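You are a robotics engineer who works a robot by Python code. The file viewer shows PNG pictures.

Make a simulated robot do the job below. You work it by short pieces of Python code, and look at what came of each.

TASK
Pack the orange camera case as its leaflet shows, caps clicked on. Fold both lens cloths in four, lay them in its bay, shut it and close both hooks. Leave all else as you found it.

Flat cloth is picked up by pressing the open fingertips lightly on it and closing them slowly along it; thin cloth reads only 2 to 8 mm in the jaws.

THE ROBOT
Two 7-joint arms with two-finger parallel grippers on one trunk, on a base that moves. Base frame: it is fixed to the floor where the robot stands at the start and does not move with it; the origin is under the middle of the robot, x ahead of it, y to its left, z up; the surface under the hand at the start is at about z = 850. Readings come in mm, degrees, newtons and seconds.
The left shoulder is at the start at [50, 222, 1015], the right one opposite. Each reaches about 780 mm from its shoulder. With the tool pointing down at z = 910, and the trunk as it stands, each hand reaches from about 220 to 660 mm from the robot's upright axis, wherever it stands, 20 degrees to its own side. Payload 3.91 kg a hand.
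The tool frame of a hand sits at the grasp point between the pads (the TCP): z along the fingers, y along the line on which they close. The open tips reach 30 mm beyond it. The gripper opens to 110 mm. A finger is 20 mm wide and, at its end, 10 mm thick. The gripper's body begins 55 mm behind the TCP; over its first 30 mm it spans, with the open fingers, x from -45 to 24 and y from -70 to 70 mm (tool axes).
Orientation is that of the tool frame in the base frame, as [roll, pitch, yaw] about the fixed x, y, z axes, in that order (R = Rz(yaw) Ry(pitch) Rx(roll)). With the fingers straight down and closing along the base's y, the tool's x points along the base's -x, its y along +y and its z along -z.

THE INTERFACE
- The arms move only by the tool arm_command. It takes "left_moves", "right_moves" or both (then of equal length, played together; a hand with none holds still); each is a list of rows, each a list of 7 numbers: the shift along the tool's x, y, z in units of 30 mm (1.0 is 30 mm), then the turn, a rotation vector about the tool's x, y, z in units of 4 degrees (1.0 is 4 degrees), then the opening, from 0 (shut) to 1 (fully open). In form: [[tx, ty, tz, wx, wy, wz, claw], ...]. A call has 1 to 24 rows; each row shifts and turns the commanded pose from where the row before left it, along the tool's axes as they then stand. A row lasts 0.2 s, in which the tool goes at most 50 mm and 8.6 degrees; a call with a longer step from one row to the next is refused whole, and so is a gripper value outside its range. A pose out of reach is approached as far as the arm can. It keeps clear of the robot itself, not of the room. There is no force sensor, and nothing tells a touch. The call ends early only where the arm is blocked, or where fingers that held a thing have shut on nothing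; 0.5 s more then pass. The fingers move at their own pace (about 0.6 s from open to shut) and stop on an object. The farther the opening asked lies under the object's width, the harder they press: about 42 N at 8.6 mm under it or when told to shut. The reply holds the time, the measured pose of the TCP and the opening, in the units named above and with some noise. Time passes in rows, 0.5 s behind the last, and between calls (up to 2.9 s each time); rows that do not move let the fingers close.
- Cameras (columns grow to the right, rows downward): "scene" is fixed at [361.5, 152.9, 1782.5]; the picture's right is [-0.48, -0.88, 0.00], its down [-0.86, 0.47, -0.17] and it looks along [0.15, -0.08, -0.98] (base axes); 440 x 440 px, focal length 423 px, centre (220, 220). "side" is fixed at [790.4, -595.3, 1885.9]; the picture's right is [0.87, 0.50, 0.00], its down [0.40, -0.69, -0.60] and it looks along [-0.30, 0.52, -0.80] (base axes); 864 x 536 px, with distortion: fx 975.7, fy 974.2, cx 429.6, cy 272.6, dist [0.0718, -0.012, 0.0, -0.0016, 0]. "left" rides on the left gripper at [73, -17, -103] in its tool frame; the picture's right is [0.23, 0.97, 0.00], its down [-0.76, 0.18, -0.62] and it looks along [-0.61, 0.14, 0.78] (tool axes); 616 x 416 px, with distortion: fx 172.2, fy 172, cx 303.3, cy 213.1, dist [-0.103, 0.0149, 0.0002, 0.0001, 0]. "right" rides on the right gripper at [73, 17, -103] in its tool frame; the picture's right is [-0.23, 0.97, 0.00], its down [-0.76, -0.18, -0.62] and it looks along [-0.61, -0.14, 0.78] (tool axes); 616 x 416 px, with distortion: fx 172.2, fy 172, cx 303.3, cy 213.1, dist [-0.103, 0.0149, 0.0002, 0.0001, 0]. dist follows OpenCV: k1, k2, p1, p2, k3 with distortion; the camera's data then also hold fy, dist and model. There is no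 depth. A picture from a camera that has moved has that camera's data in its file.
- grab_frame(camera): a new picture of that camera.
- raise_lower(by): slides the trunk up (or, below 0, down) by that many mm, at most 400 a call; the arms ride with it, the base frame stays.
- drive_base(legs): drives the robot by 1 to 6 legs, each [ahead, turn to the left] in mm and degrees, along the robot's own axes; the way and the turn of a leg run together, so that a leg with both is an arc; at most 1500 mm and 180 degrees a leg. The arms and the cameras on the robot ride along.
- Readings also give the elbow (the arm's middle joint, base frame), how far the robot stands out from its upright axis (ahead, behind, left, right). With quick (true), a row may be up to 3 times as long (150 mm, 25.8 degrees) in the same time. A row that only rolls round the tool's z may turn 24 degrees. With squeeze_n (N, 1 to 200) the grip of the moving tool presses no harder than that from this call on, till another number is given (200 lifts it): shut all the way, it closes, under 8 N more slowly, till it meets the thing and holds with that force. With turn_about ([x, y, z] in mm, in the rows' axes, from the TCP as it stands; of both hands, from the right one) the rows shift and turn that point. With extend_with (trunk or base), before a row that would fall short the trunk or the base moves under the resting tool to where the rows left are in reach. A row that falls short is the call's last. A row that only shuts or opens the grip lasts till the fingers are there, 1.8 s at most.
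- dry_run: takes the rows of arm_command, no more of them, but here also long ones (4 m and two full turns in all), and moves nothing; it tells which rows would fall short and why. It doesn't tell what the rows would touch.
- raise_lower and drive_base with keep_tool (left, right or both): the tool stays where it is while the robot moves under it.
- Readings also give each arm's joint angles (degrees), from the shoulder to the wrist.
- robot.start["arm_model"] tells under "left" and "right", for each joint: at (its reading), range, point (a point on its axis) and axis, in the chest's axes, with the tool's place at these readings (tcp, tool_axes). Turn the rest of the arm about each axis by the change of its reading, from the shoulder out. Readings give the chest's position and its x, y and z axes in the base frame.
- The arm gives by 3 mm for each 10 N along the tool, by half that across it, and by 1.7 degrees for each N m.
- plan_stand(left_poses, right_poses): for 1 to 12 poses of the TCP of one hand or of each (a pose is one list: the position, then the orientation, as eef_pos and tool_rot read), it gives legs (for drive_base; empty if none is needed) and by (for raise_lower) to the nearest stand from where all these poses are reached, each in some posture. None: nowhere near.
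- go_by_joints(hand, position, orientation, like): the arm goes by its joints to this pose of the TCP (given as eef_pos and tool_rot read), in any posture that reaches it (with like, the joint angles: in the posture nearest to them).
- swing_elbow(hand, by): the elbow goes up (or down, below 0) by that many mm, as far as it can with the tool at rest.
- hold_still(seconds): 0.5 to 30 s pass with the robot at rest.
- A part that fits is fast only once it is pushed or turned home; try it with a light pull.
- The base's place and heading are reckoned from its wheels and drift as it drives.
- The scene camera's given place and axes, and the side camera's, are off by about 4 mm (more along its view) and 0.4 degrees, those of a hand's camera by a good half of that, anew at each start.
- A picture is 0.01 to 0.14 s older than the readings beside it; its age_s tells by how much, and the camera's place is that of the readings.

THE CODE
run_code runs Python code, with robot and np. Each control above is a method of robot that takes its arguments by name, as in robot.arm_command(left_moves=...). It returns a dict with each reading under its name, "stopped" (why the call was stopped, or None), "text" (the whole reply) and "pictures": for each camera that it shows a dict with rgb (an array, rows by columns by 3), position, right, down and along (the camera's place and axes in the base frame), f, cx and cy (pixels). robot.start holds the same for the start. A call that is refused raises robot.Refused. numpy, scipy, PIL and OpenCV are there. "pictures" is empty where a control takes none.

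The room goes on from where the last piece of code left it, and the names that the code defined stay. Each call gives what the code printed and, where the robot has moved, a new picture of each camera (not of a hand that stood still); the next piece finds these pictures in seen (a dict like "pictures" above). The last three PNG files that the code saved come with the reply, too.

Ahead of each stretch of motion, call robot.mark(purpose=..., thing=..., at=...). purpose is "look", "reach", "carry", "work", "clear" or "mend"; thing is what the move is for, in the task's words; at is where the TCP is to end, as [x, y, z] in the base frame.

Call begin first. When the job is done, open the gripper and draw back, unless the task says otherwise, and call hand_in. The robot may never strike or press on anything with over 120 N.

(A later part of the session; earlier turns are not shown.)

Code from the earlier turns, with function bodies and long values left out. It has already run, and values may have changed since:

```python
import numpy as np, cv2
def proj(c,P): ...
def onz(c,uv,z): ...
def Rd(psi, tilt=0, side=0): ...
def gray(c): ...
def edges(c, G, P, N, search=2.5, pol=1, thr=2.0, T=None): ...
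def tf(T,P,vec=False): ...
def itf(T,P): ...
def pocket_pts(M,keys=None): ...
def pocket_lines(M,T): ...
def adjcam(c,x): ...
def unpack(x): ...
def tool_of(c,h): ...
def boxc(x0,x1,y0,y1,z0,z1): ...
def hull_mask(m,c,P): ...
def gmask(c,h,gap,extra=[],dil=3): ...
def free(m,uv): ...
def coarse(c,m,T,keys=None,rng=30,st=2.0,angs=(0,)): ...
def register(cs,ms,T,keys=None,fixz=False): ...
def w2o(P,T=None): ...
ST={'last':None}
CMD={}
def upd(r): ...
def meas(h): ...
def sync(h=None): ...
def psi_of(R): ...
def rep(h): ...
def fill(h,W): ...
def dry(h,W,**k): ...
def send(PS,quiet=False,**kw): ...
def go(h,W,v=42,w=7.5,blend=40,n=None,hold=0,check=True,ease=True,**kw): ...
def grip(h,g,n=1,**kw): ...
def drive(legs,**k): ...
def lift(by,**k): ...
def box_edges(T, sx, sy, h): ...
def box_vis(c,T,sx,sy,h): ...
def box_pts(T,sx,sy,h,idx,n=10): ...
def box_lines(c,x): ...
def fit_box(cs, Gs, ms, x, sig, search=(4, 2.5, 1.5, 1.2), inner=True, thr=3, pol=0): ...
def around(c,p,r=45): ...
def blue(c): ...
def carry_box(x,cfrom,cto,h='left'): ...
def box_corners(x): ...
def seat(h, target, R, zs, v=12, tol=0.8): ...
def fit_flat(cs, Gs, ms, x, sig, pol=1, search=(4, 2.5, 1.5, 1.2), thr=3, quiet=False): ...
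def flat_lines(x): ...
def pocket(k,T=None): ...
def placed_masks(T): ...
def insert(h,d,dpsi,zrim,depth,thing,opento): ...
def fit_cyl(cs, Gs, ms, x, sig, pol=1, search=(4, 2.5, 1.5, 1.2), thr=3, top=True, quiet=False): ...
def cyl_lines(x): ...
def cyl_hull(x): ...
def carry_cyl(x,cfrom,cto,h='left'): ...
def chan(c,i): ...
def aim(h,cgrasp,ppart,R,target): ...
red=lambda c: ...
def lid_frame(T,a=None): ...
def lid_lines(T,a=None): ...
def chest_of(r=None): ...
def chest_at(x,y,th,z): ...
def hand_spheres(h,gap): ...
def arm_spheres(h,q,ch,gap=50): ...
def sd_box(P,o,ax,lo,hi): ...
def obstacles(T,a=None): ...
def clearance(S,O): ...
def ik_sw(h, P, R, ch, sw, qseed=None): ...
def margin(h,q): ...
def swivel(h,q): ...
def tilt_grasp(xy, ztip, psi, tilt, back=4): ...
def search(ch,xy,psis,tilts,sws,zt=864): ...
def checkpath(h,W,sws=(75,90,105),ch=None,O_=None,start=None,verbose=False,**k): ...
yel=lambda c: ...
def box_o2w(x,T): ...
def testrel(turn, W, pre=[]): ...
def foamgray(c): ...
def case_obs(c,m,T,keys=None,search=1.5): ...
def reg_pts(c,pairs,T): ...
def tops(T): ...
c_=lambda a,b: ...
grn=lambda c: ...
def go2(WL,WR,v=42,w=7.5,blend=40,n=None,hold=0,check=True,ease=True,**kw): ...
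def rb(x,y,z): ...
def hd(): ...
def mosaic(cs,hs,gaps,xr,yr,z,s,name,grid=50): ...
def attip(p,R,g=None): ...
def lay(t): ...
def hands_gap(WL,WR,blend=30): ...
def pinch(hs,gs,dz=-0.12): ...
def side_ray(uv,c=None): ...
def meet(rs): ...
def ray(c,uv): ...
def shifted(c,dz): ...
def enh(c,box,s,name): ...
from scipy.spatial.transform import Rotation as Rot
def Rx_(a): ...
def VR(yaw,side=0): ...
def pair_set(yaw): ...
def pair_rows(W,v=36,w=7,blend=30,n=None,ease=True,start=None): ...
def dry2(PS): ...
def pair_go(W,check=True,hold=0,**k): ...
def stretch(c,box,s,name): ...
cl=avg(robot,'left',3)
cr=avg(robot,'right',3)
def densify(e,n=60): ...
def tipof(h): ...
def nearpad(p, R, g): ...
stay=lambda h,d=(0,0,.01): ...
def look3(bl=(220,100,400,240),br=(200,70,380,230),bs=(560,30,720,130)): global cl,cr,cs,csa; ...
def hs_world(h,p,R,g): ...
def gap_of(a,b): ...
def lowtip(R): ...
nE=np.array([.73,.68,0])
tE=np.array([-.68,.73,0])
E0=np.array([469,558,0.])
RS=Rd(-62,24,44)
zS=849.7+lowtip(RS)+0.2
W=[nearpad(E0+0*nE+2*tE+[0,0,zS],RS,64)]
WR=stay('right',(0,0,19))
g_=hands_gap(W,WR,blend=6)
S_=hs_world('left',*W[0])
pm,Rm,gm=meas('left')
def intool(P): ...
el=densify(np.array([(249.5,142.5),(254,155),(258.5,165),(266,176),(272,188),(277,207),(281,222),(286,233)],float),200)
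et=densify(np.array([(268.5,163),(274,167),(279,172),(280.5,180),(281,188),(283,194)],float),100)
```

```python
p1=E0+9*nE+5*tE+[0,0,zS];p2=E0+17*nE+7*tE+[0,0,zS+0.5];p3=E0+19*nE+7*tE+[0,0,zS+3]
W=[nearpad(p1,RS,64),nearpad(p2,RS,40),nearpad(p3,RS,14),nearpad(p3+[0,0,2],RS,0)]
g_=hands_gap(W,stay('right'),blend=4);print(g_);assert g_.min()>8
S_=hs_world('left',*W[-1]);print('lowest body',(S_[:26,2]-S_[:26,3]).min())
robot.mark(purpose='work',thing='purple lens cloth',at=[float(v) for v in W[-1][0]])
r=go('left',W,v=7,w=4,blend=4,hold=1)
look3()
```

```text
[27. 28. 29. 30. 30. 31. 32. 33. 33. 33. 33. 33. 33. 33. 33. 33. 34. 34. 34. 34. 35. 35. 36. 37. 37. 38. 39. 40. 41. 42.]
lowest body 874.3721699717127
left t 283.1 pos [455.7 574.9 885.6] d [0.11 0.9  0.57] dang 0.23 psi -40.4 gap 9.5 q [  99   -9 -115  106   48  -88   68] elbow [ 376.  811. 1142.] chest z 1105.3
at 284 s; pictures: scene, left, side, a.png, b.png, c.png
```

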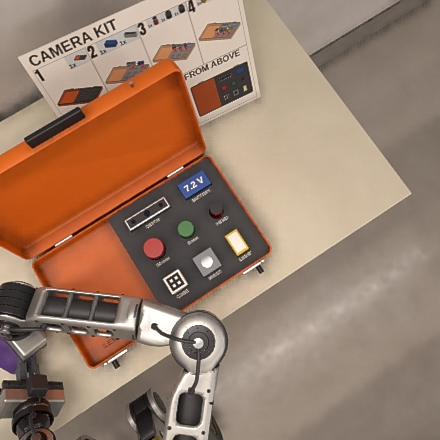

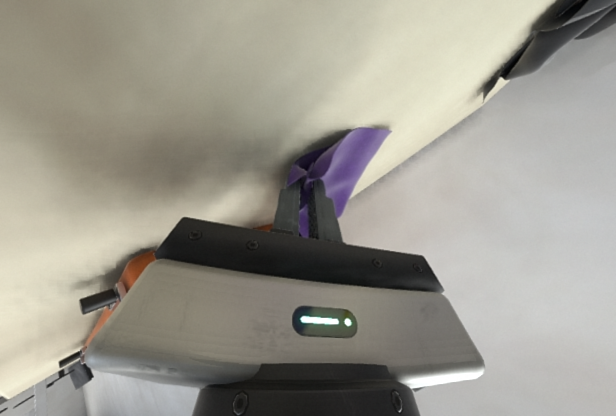

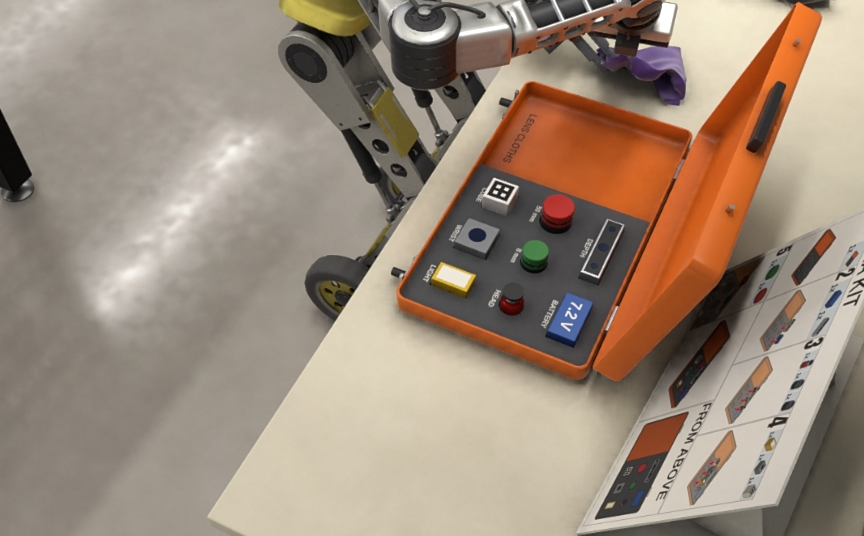

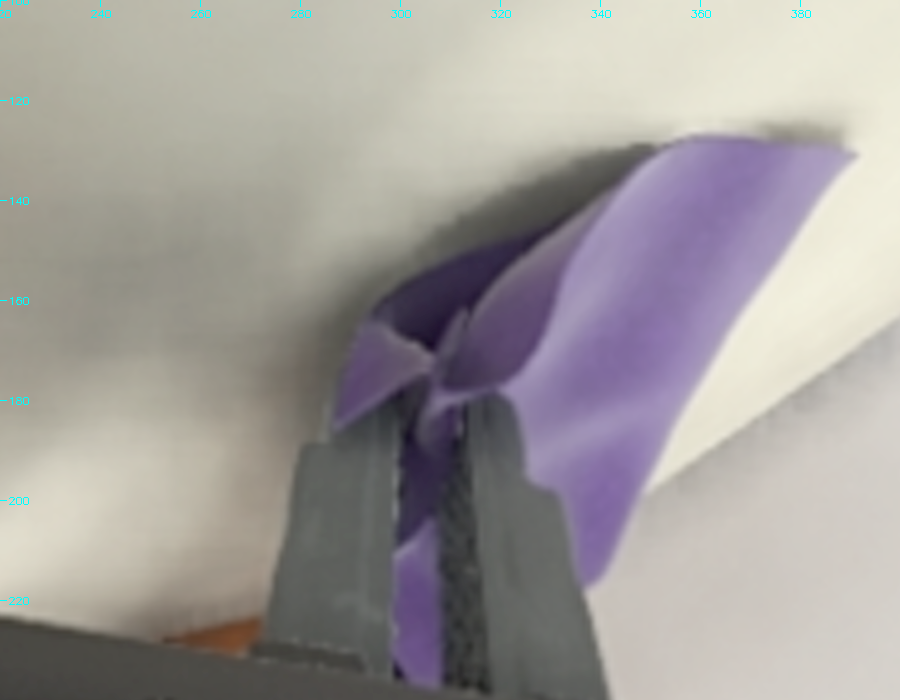

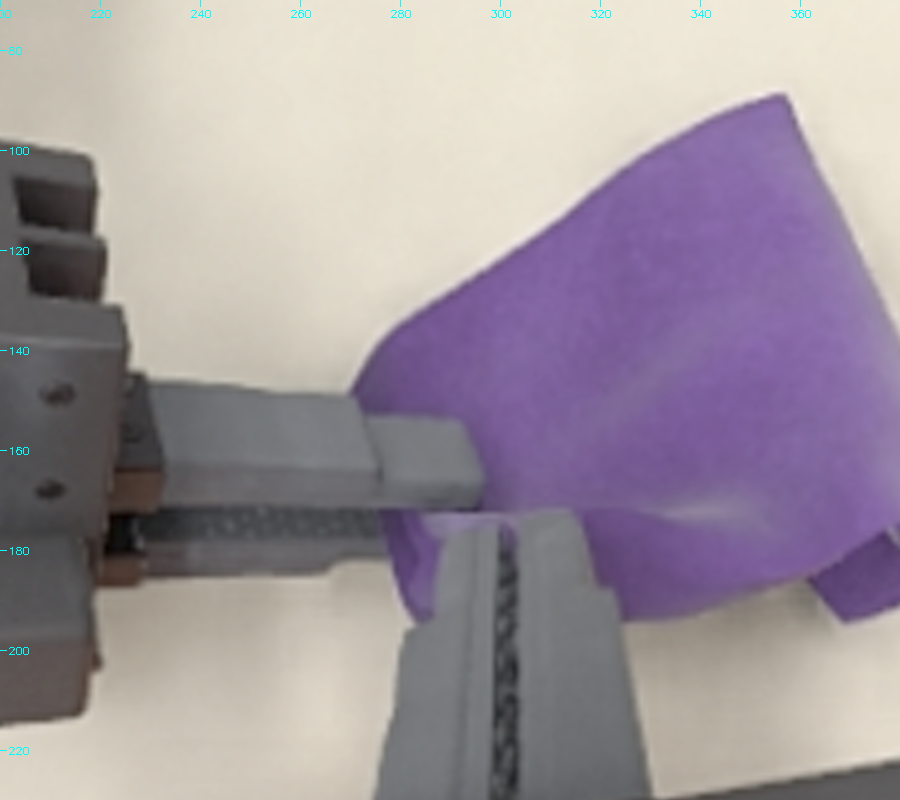

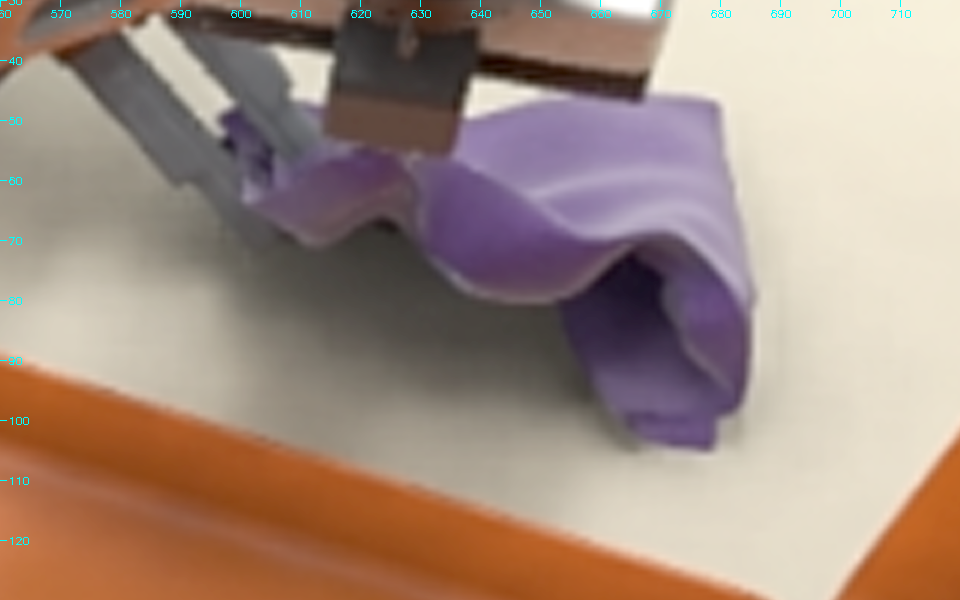

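```python
r=send({'left':[(CMD['left'][0],CMD['left'][1],0)]})
look3(bl=(260,120,380,230),br=(230,110,350,220),bs=(580,35,660,90))
```

```text
left t 283.8 pos [455.8 574.9 885.7] d [0.21 0.9  0.67] dang 0.27 psi -40.4 gap 9.5 q [  99   -9 -115  106   48  -88   68] elbow [ 376.  811. 1142.] chest z 1105.3
at 284 s; pictures: scene, side, a.png, b.png, c.png
```

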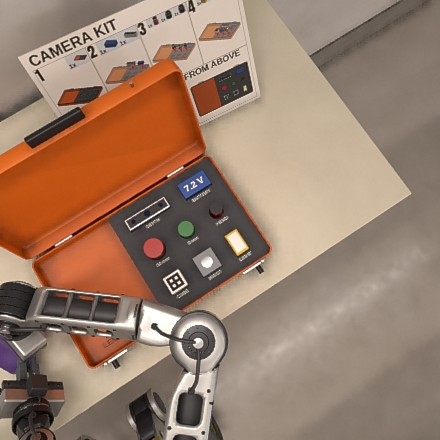

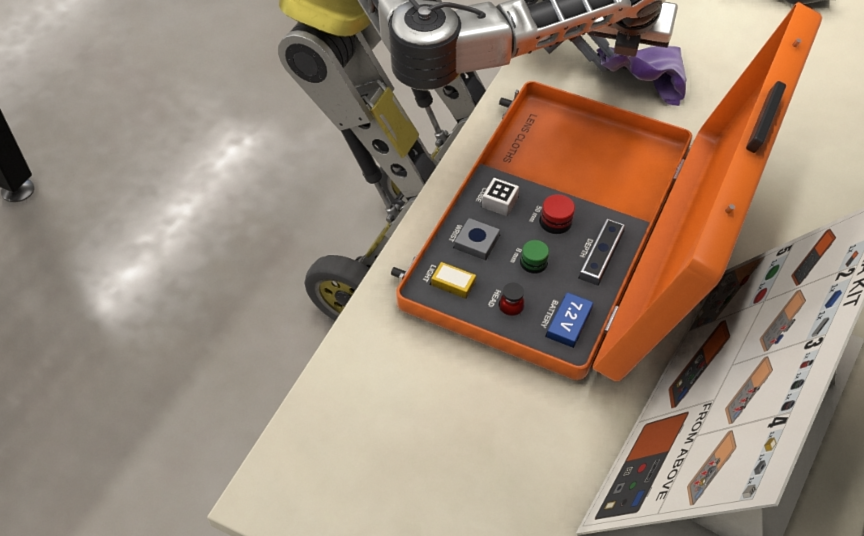

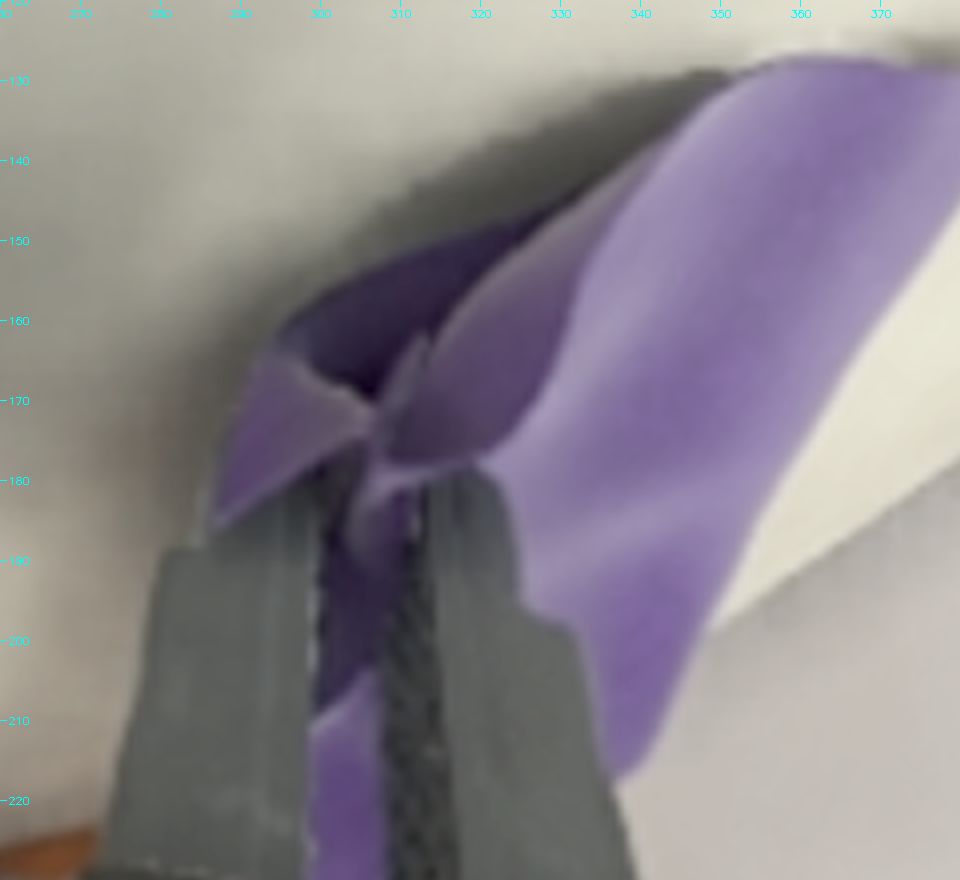

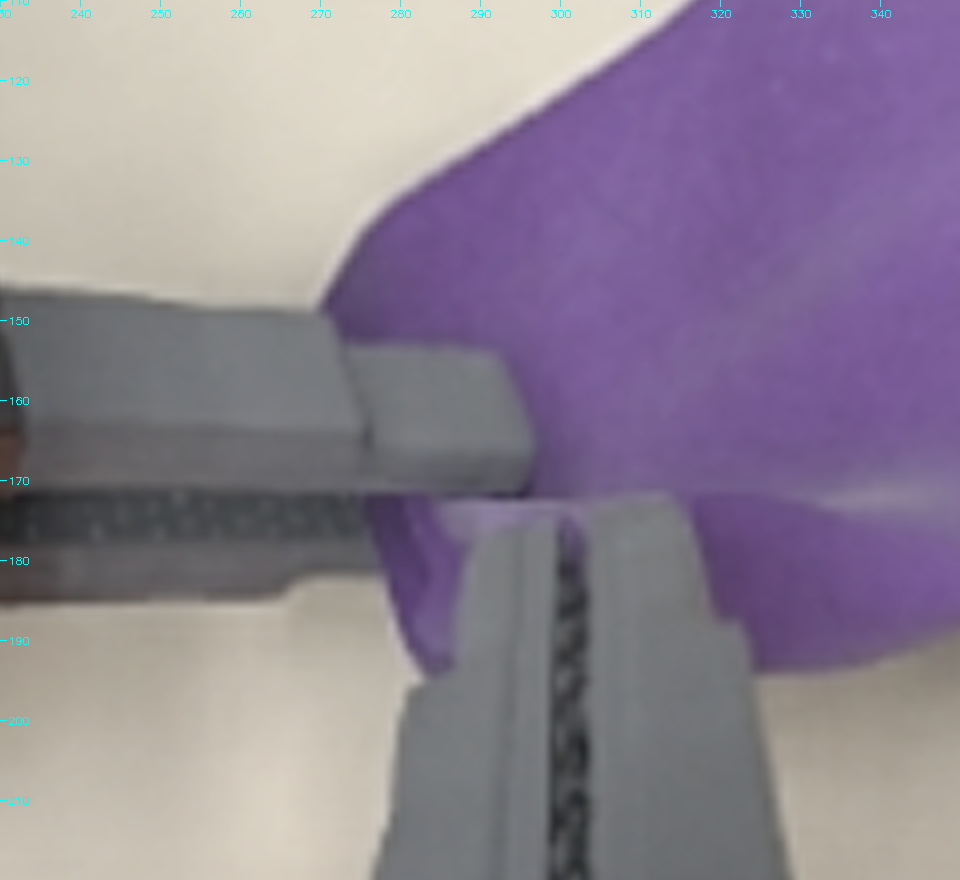

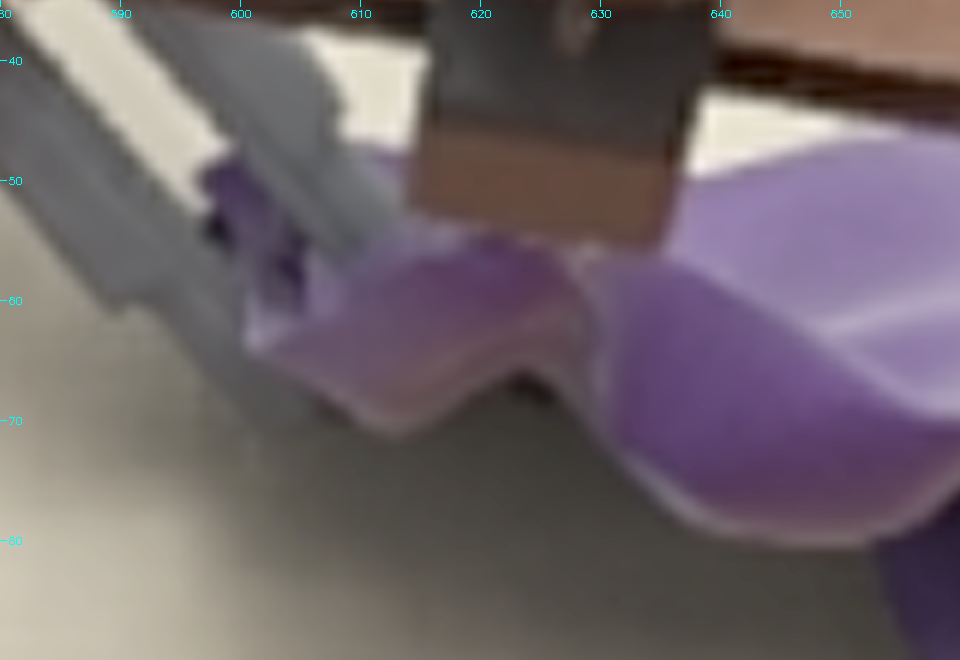

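```python
RLh=Rd(-80,7,0);RRh=Rd(-80,-31,0)
e1=np.array([np.cos(np.radians(10)),np.sin(np.radians(10)),0]);e2=np.array([-e1[1],e1[0],0])
tr1=np.array([505,558,945.]);tr2=np.array([515,562,985.]);tr3=np.array([500,562,1112.])
WR=[attip(tr1,Rd(-77,-31,0),0),attip(tr2,RRh,0),attip(tr3,RRh,0)]
WL=[attip(tr1+np.array([-20,52,-30]),Rd(-70,18,24),0),attip(tr2+70*e2+[0,0,12],RLh,0),attip(tr3+70*e2+[0,0,16],RLh,0)]
def seq_rows(WL,WR,ns):
    out={'left':[],'right':[]}
    for h,W in (('left',WL),('right',WR)):
        Wf=fill(h,W)
        for (a,b),n in zip(zip(Wf[:-1],Wf[1:]),ns):
            rv=Rot.from_matrix(b[1]@a[1].T).as_rotvec()
            for i in range(1,n+1): f=i/n;out[h].append((a[0]+(b[0]-a[0])*f,Rot.from_rotvec(rv*f).as_matrix()@a[1],a[2]+(b[2]-a[2])*f))
    return out
def rows_report(PS):
    return [(gap_of(a,b)[0],round(float(np.linalg.norm(a[0]+30*a[1][:,2]-b[0]-30*b[1][:,2])))) for a,b in zip(PS['left'],PS['right'])]
PS=seq_rows(WL,WR,[5,5,6]);print(rows_report(PS));print(dry2(PS))
```

```text
[(39, 64), (38, 62), (38, 61), (41, 61), (45, 63), (46, 62), (47, 62), (41, 64), (31, 67), (24, 71), (23, 71), (23, 71), (23, 71), (23, 72), (22, 72), (22, 72)]
every row is in reach
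at 284 s; pictures: scene, side
```

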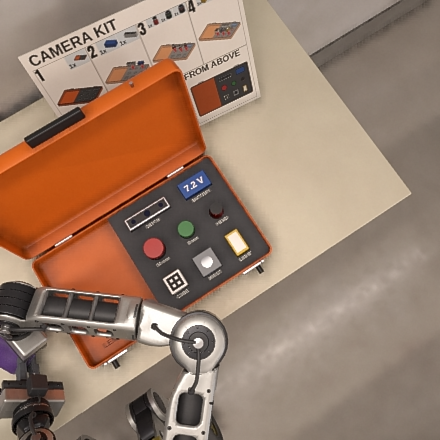

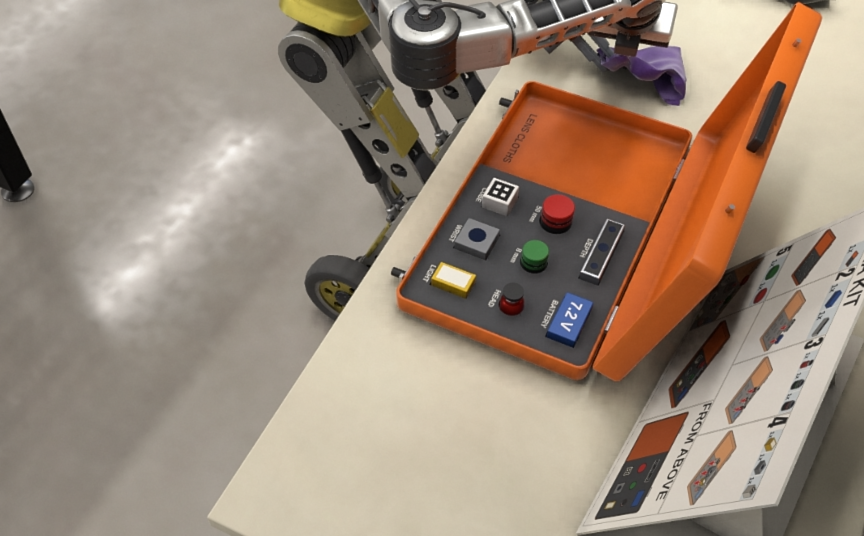

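```python
robot.mark(purpose='carry',thing='purple lens cloth',at=[float(v) for v in WL[-1][0]])
r=send(PS)
look3(bl=(230,90,390,240),br=(220,70,380,230),bs=(560,0,760,110))
```

```text
left t 287.5 pos [ 486.   631.3 1155.8] d [-1.21 -3.24 -1.98] dang 0.75 psi -80.3 gap 9.5 q [ 119    7  -86   69  117 -100  -17] elbow [ 342.  890. 1252.] chest z 1106.3 
right t 287.5 pos [ 501.6  551.6 1142. ] d [-1.08  4.82  4.28] dang 1.27 psi -79.7 gap 1.9 q [110  41 -81  87 -53  88 -42] elbow [ 347.  249. 1190.] chest z 1106.3
at 289 s; pictures: scene, right, left, side, a.png, b.png, c.png
```

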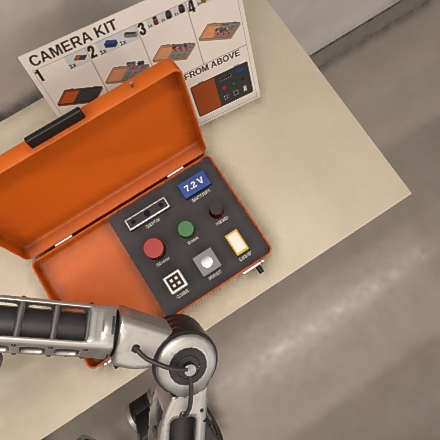

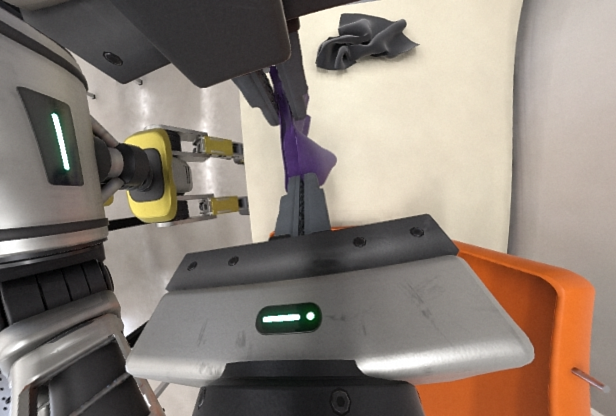

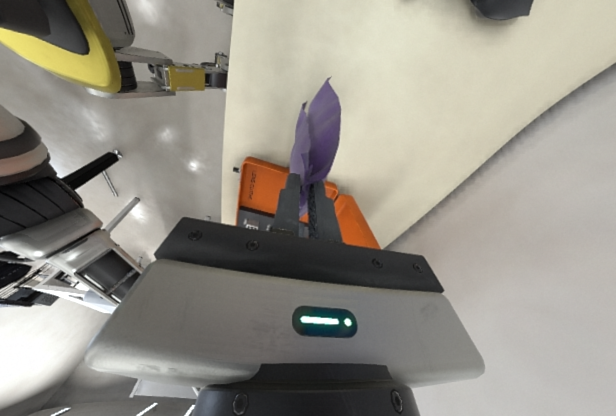

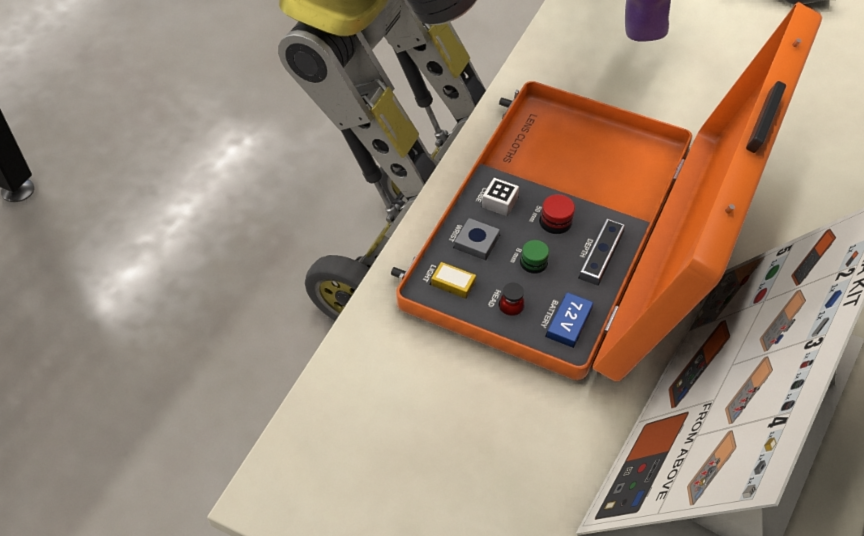

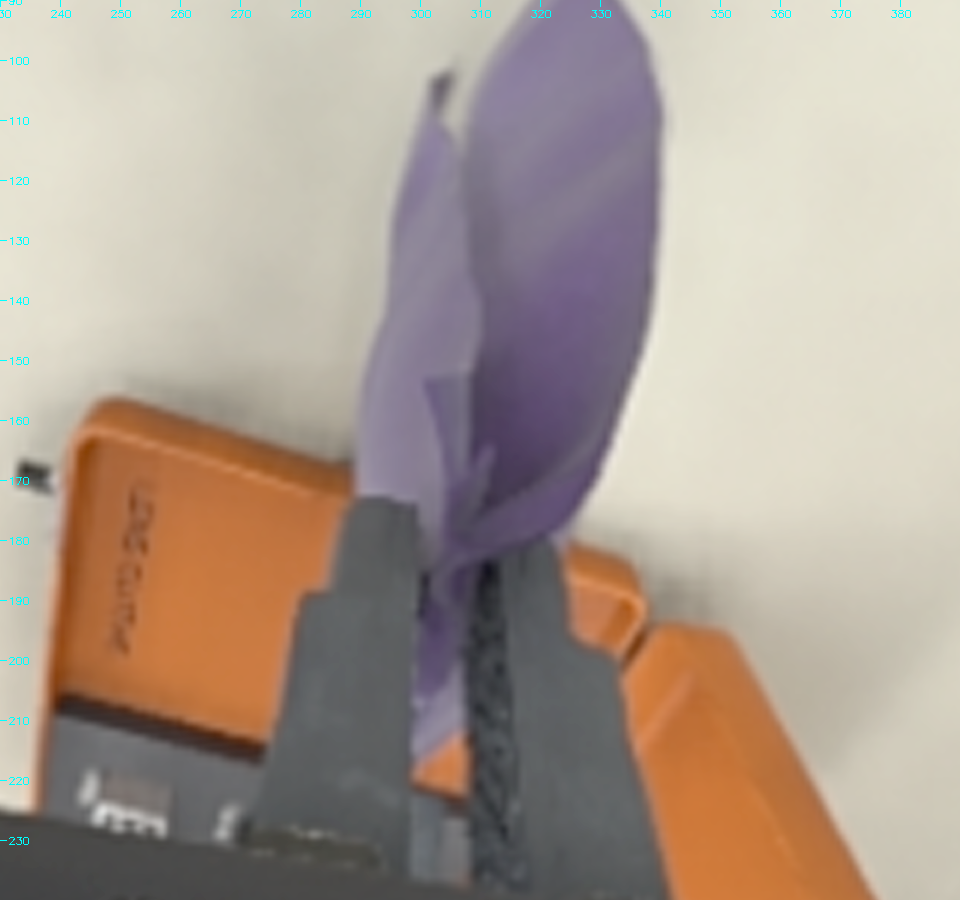

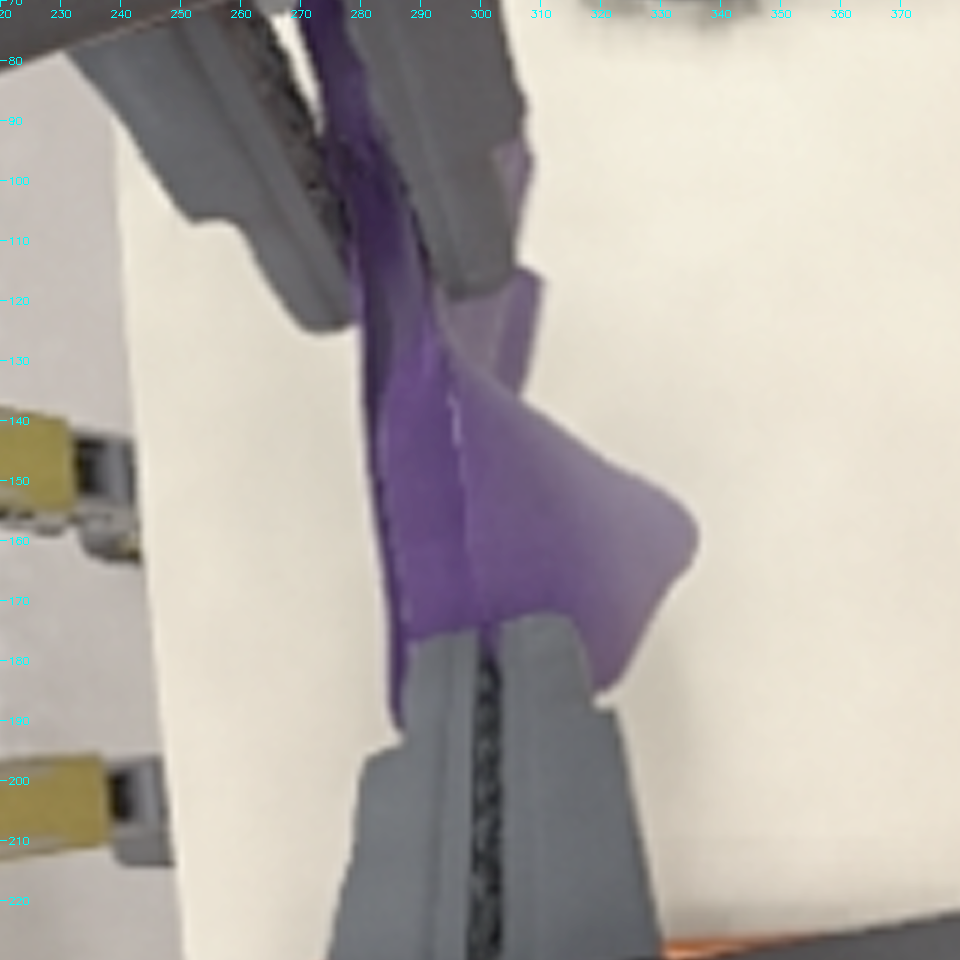

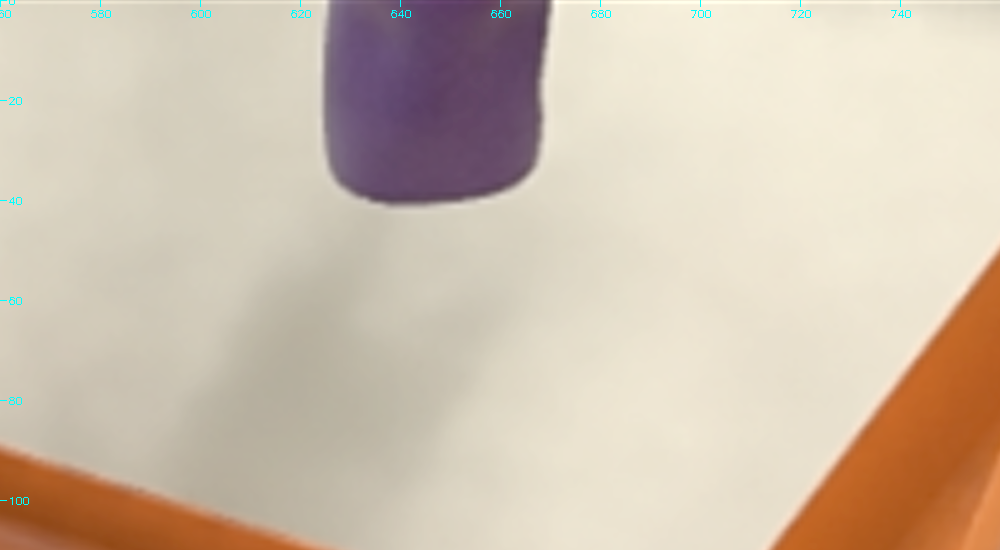

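```python
robot.mark(purpose='carry',thing='purple lens cloth',at=[float(v) for v in CMD['left'][0]])
tl=tipof('left');tr=tipof('right');u_=(tr-tl)/np.linalg.norm(tr-tl)
RLh=Rd(-80,10,0)
r=go2([attip(tl+4.5*u_,RLh,0)],[attip(tr-6*u_,RRh,0)],n=2,ease=False,check=False)
print(gap_of(CMD['left'],CMD['right']))
look3(bl=(250,50,380,230),br=(240,70,360,220),bs=(580,0,720,70))
```

```text
left t 289.8 pos [ 486.5  631.4 1156.5] d [-1.2  -0.35 -0.04] dang 0.36 psi -80.2 gap 9.5 q [118   9 -84  70 117 -98 -16] elbow [ 342.  899. 1248.] chest z 1106.3 
right t 289.8 pos [ 501.   554.2 1142.4] d [-0.67  1.66  3.35] dang 0.56 psi -79.8 gap 1.9 q [110  40 -81  87 -53  89 -42] elbow [ 349.  252. 1191.] chest z 1106.3 
(19, 21, 25)
at 290 s; pictures: scene, side, a.png, b.png, c.png
```

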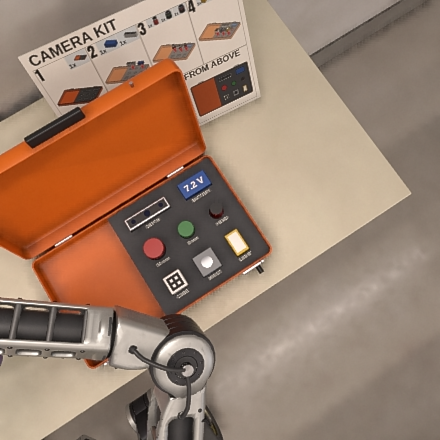

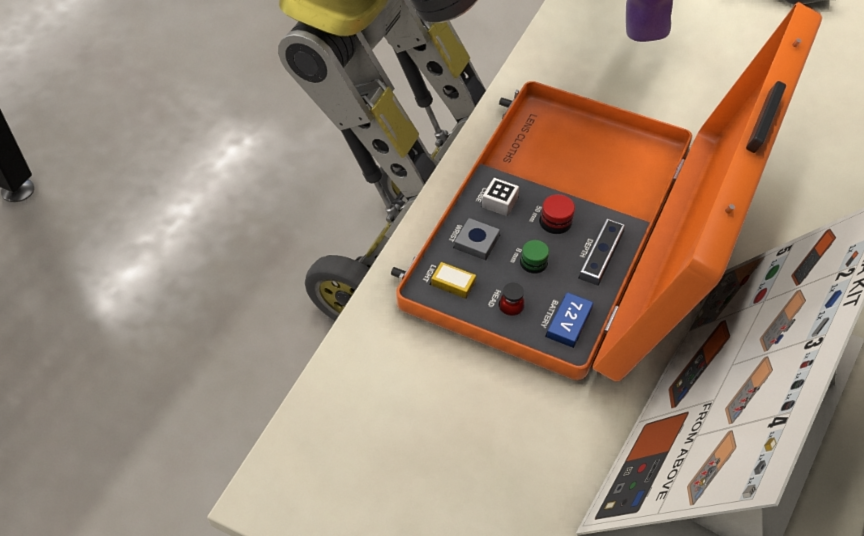

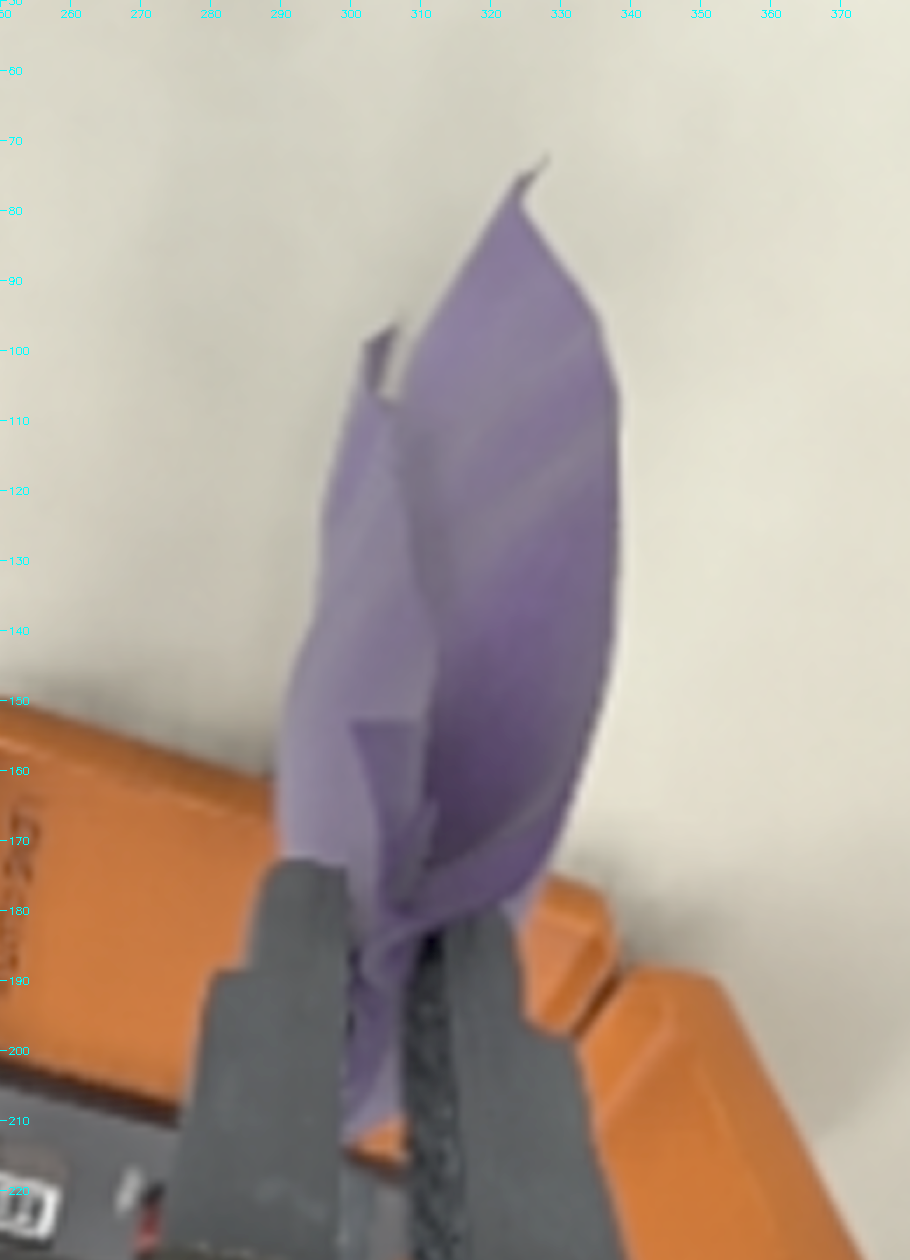

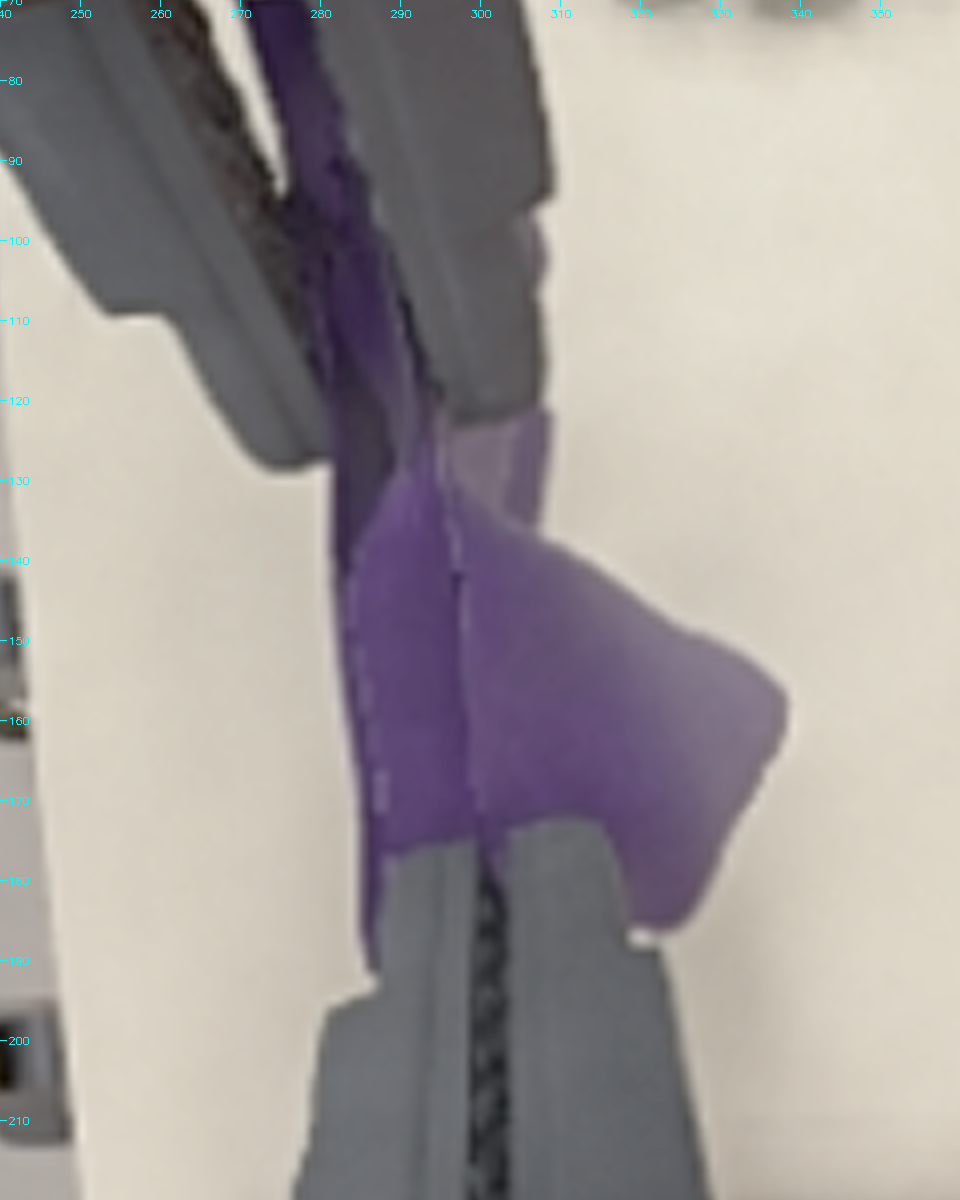

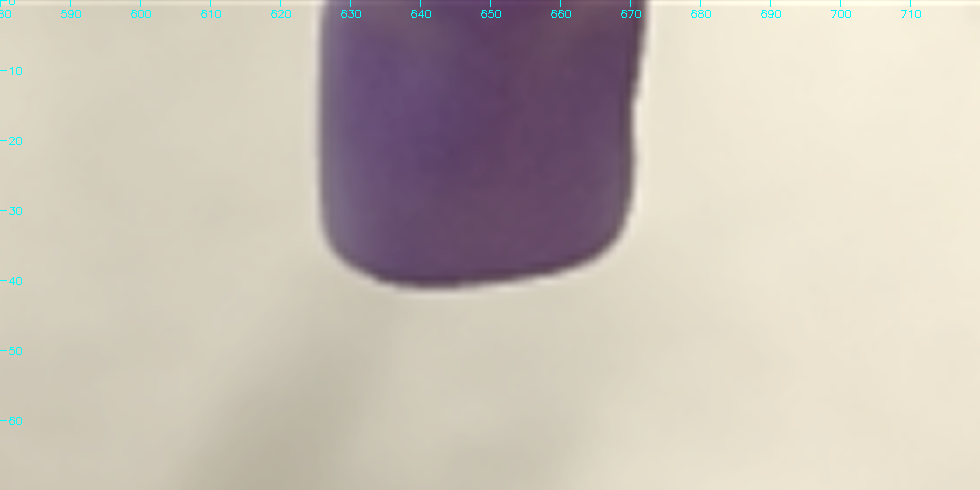

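```python
for z in (890,900,910,920): print(z,'T',onz(cl,(328,72),z).round(),proj(cr,onz(cl,(328,72),z)).round(1),'L',onz(cl,(306.5,96.5),z).round(),proj(cr,onz(cl,(306.5,96.5),z)).round(1))
er=densify(np.array([(326,149),(334,153),(338,159),(335,167),(329,179),(323,186)],float),100)
for u in ((669,31),(665,36.5),(655,39.5),(645,41)):
    print(u,min((meet([side_ray(u),ray(cr,v)]) for v in er),key=lambda m:m[1][0]))
for y in (530,545,560):
    p,d=side_ray((643,41));print((p+d*(y-p[1])/d[1]).round())
print(tipof('left'),tipof('right'))
print(ST['last']['text'][:900])
```

```text
890 T [495. 687. 890.] [313.5 132.8] L [477. 638. 890.] [305.6 156.5]
900 T [494. 688. 900.] [312.6 130.9] L [477. 640. 900.] [304.8 154.5]
910 T [493. 689. 910.] [311.7 128.8] L [476. 642. 910.] [303.9 152.4]
920 T [492. 690. 920.] [310.8 126.7] L [475. 645. 920.] [303.  150.2]
(669, 31) (array([544.4, 625.8, 920.2]), [0.7, 0.7])
(665, 36.5) (array([537.8, 642. , 895.6]), [0.0, 0.0])
(655, 39.5) (array([533. , 600.1, 918.2]), [0.1, 0.1])
(645, 41) (array([522.7, 582.6, 924.1]), [0.1, 0.1])
[532. 530. 966.]
[528. 545. 954.]
[525. 560. 941.]
[ 488.61  626.62 1127.  ] [ 498.98  567.76 1113.34]
time: 289.8
left_eef_pos: [486.5, 631.4, 1156.5]
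left_tool_rot: [180.0, 10.3, 99.8]
left_finger_gap: 9.5
left_joint angles: [118.1, 8.7, -84.4, 70.5, 117.1, -97.8, -16.3]
left_elbow: [342.0, 899.0, 1248.0]
right_eef_pos: [501.0, 554.2, 1142.4]
right_tool_rot: [179.9, -31.5, 100.3]
right_finger_gap: 1.9
right_joint angles: [110.0, 40.2, -81.3, 86.7, -53.0, 88.9, -41.7]
right_elbow: [349.0, 252.0, 1191.0]
left joints allow a turn about the tool's z of: [160.0, -210.0]
right joints allow a turn about the tool's z of: [240.0, -140.0]
trunk travel left (down, up): [-348.0, 135.0]
robot x, y, heading: [46.6, 632.5, 3.8]
stands out: [510.0, 290.0, 310.0, 470.0]
chest position: [48.1, 631.8, 1106.3]
chest axes: [[0.9978, 0.0666, 0.0001], [-0.0666, 0.9978, -0.0002], [-0.0001, 0.0002, 1.0]]
at 290 s; pictures: none, as the robot has not moved
```

```python
tr=tipof('right');tl=tr+59.5*e2+[0,0,-3]
W=[attip(tl,Rd(-80,10,0),0)];print(gap_of(W[0],CMD['right']))
robot.mark(purpose='carry',thing='purple lens cloth',at=[float(v) for v in W[0][0]])
r=go('left',W,n=3,check=False)
look3(bl=(250,50,380,230),br=(240,70,360,220),bs=(580,0,720,70))
```

```text
(27, 21, 25)
left t 291.3 pos [ 487.3  632.2 1140.3] d [-0.45  0.71  0.42] dang 0.24 psi -79.9 gap 9.5 q [117  10 -85  73 116 -96 -15] elbow [ 345.  904. 1241.] chest z 1106.3
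at 293 s; pictures: scene, left, side, a.png, b.png, c.png
```

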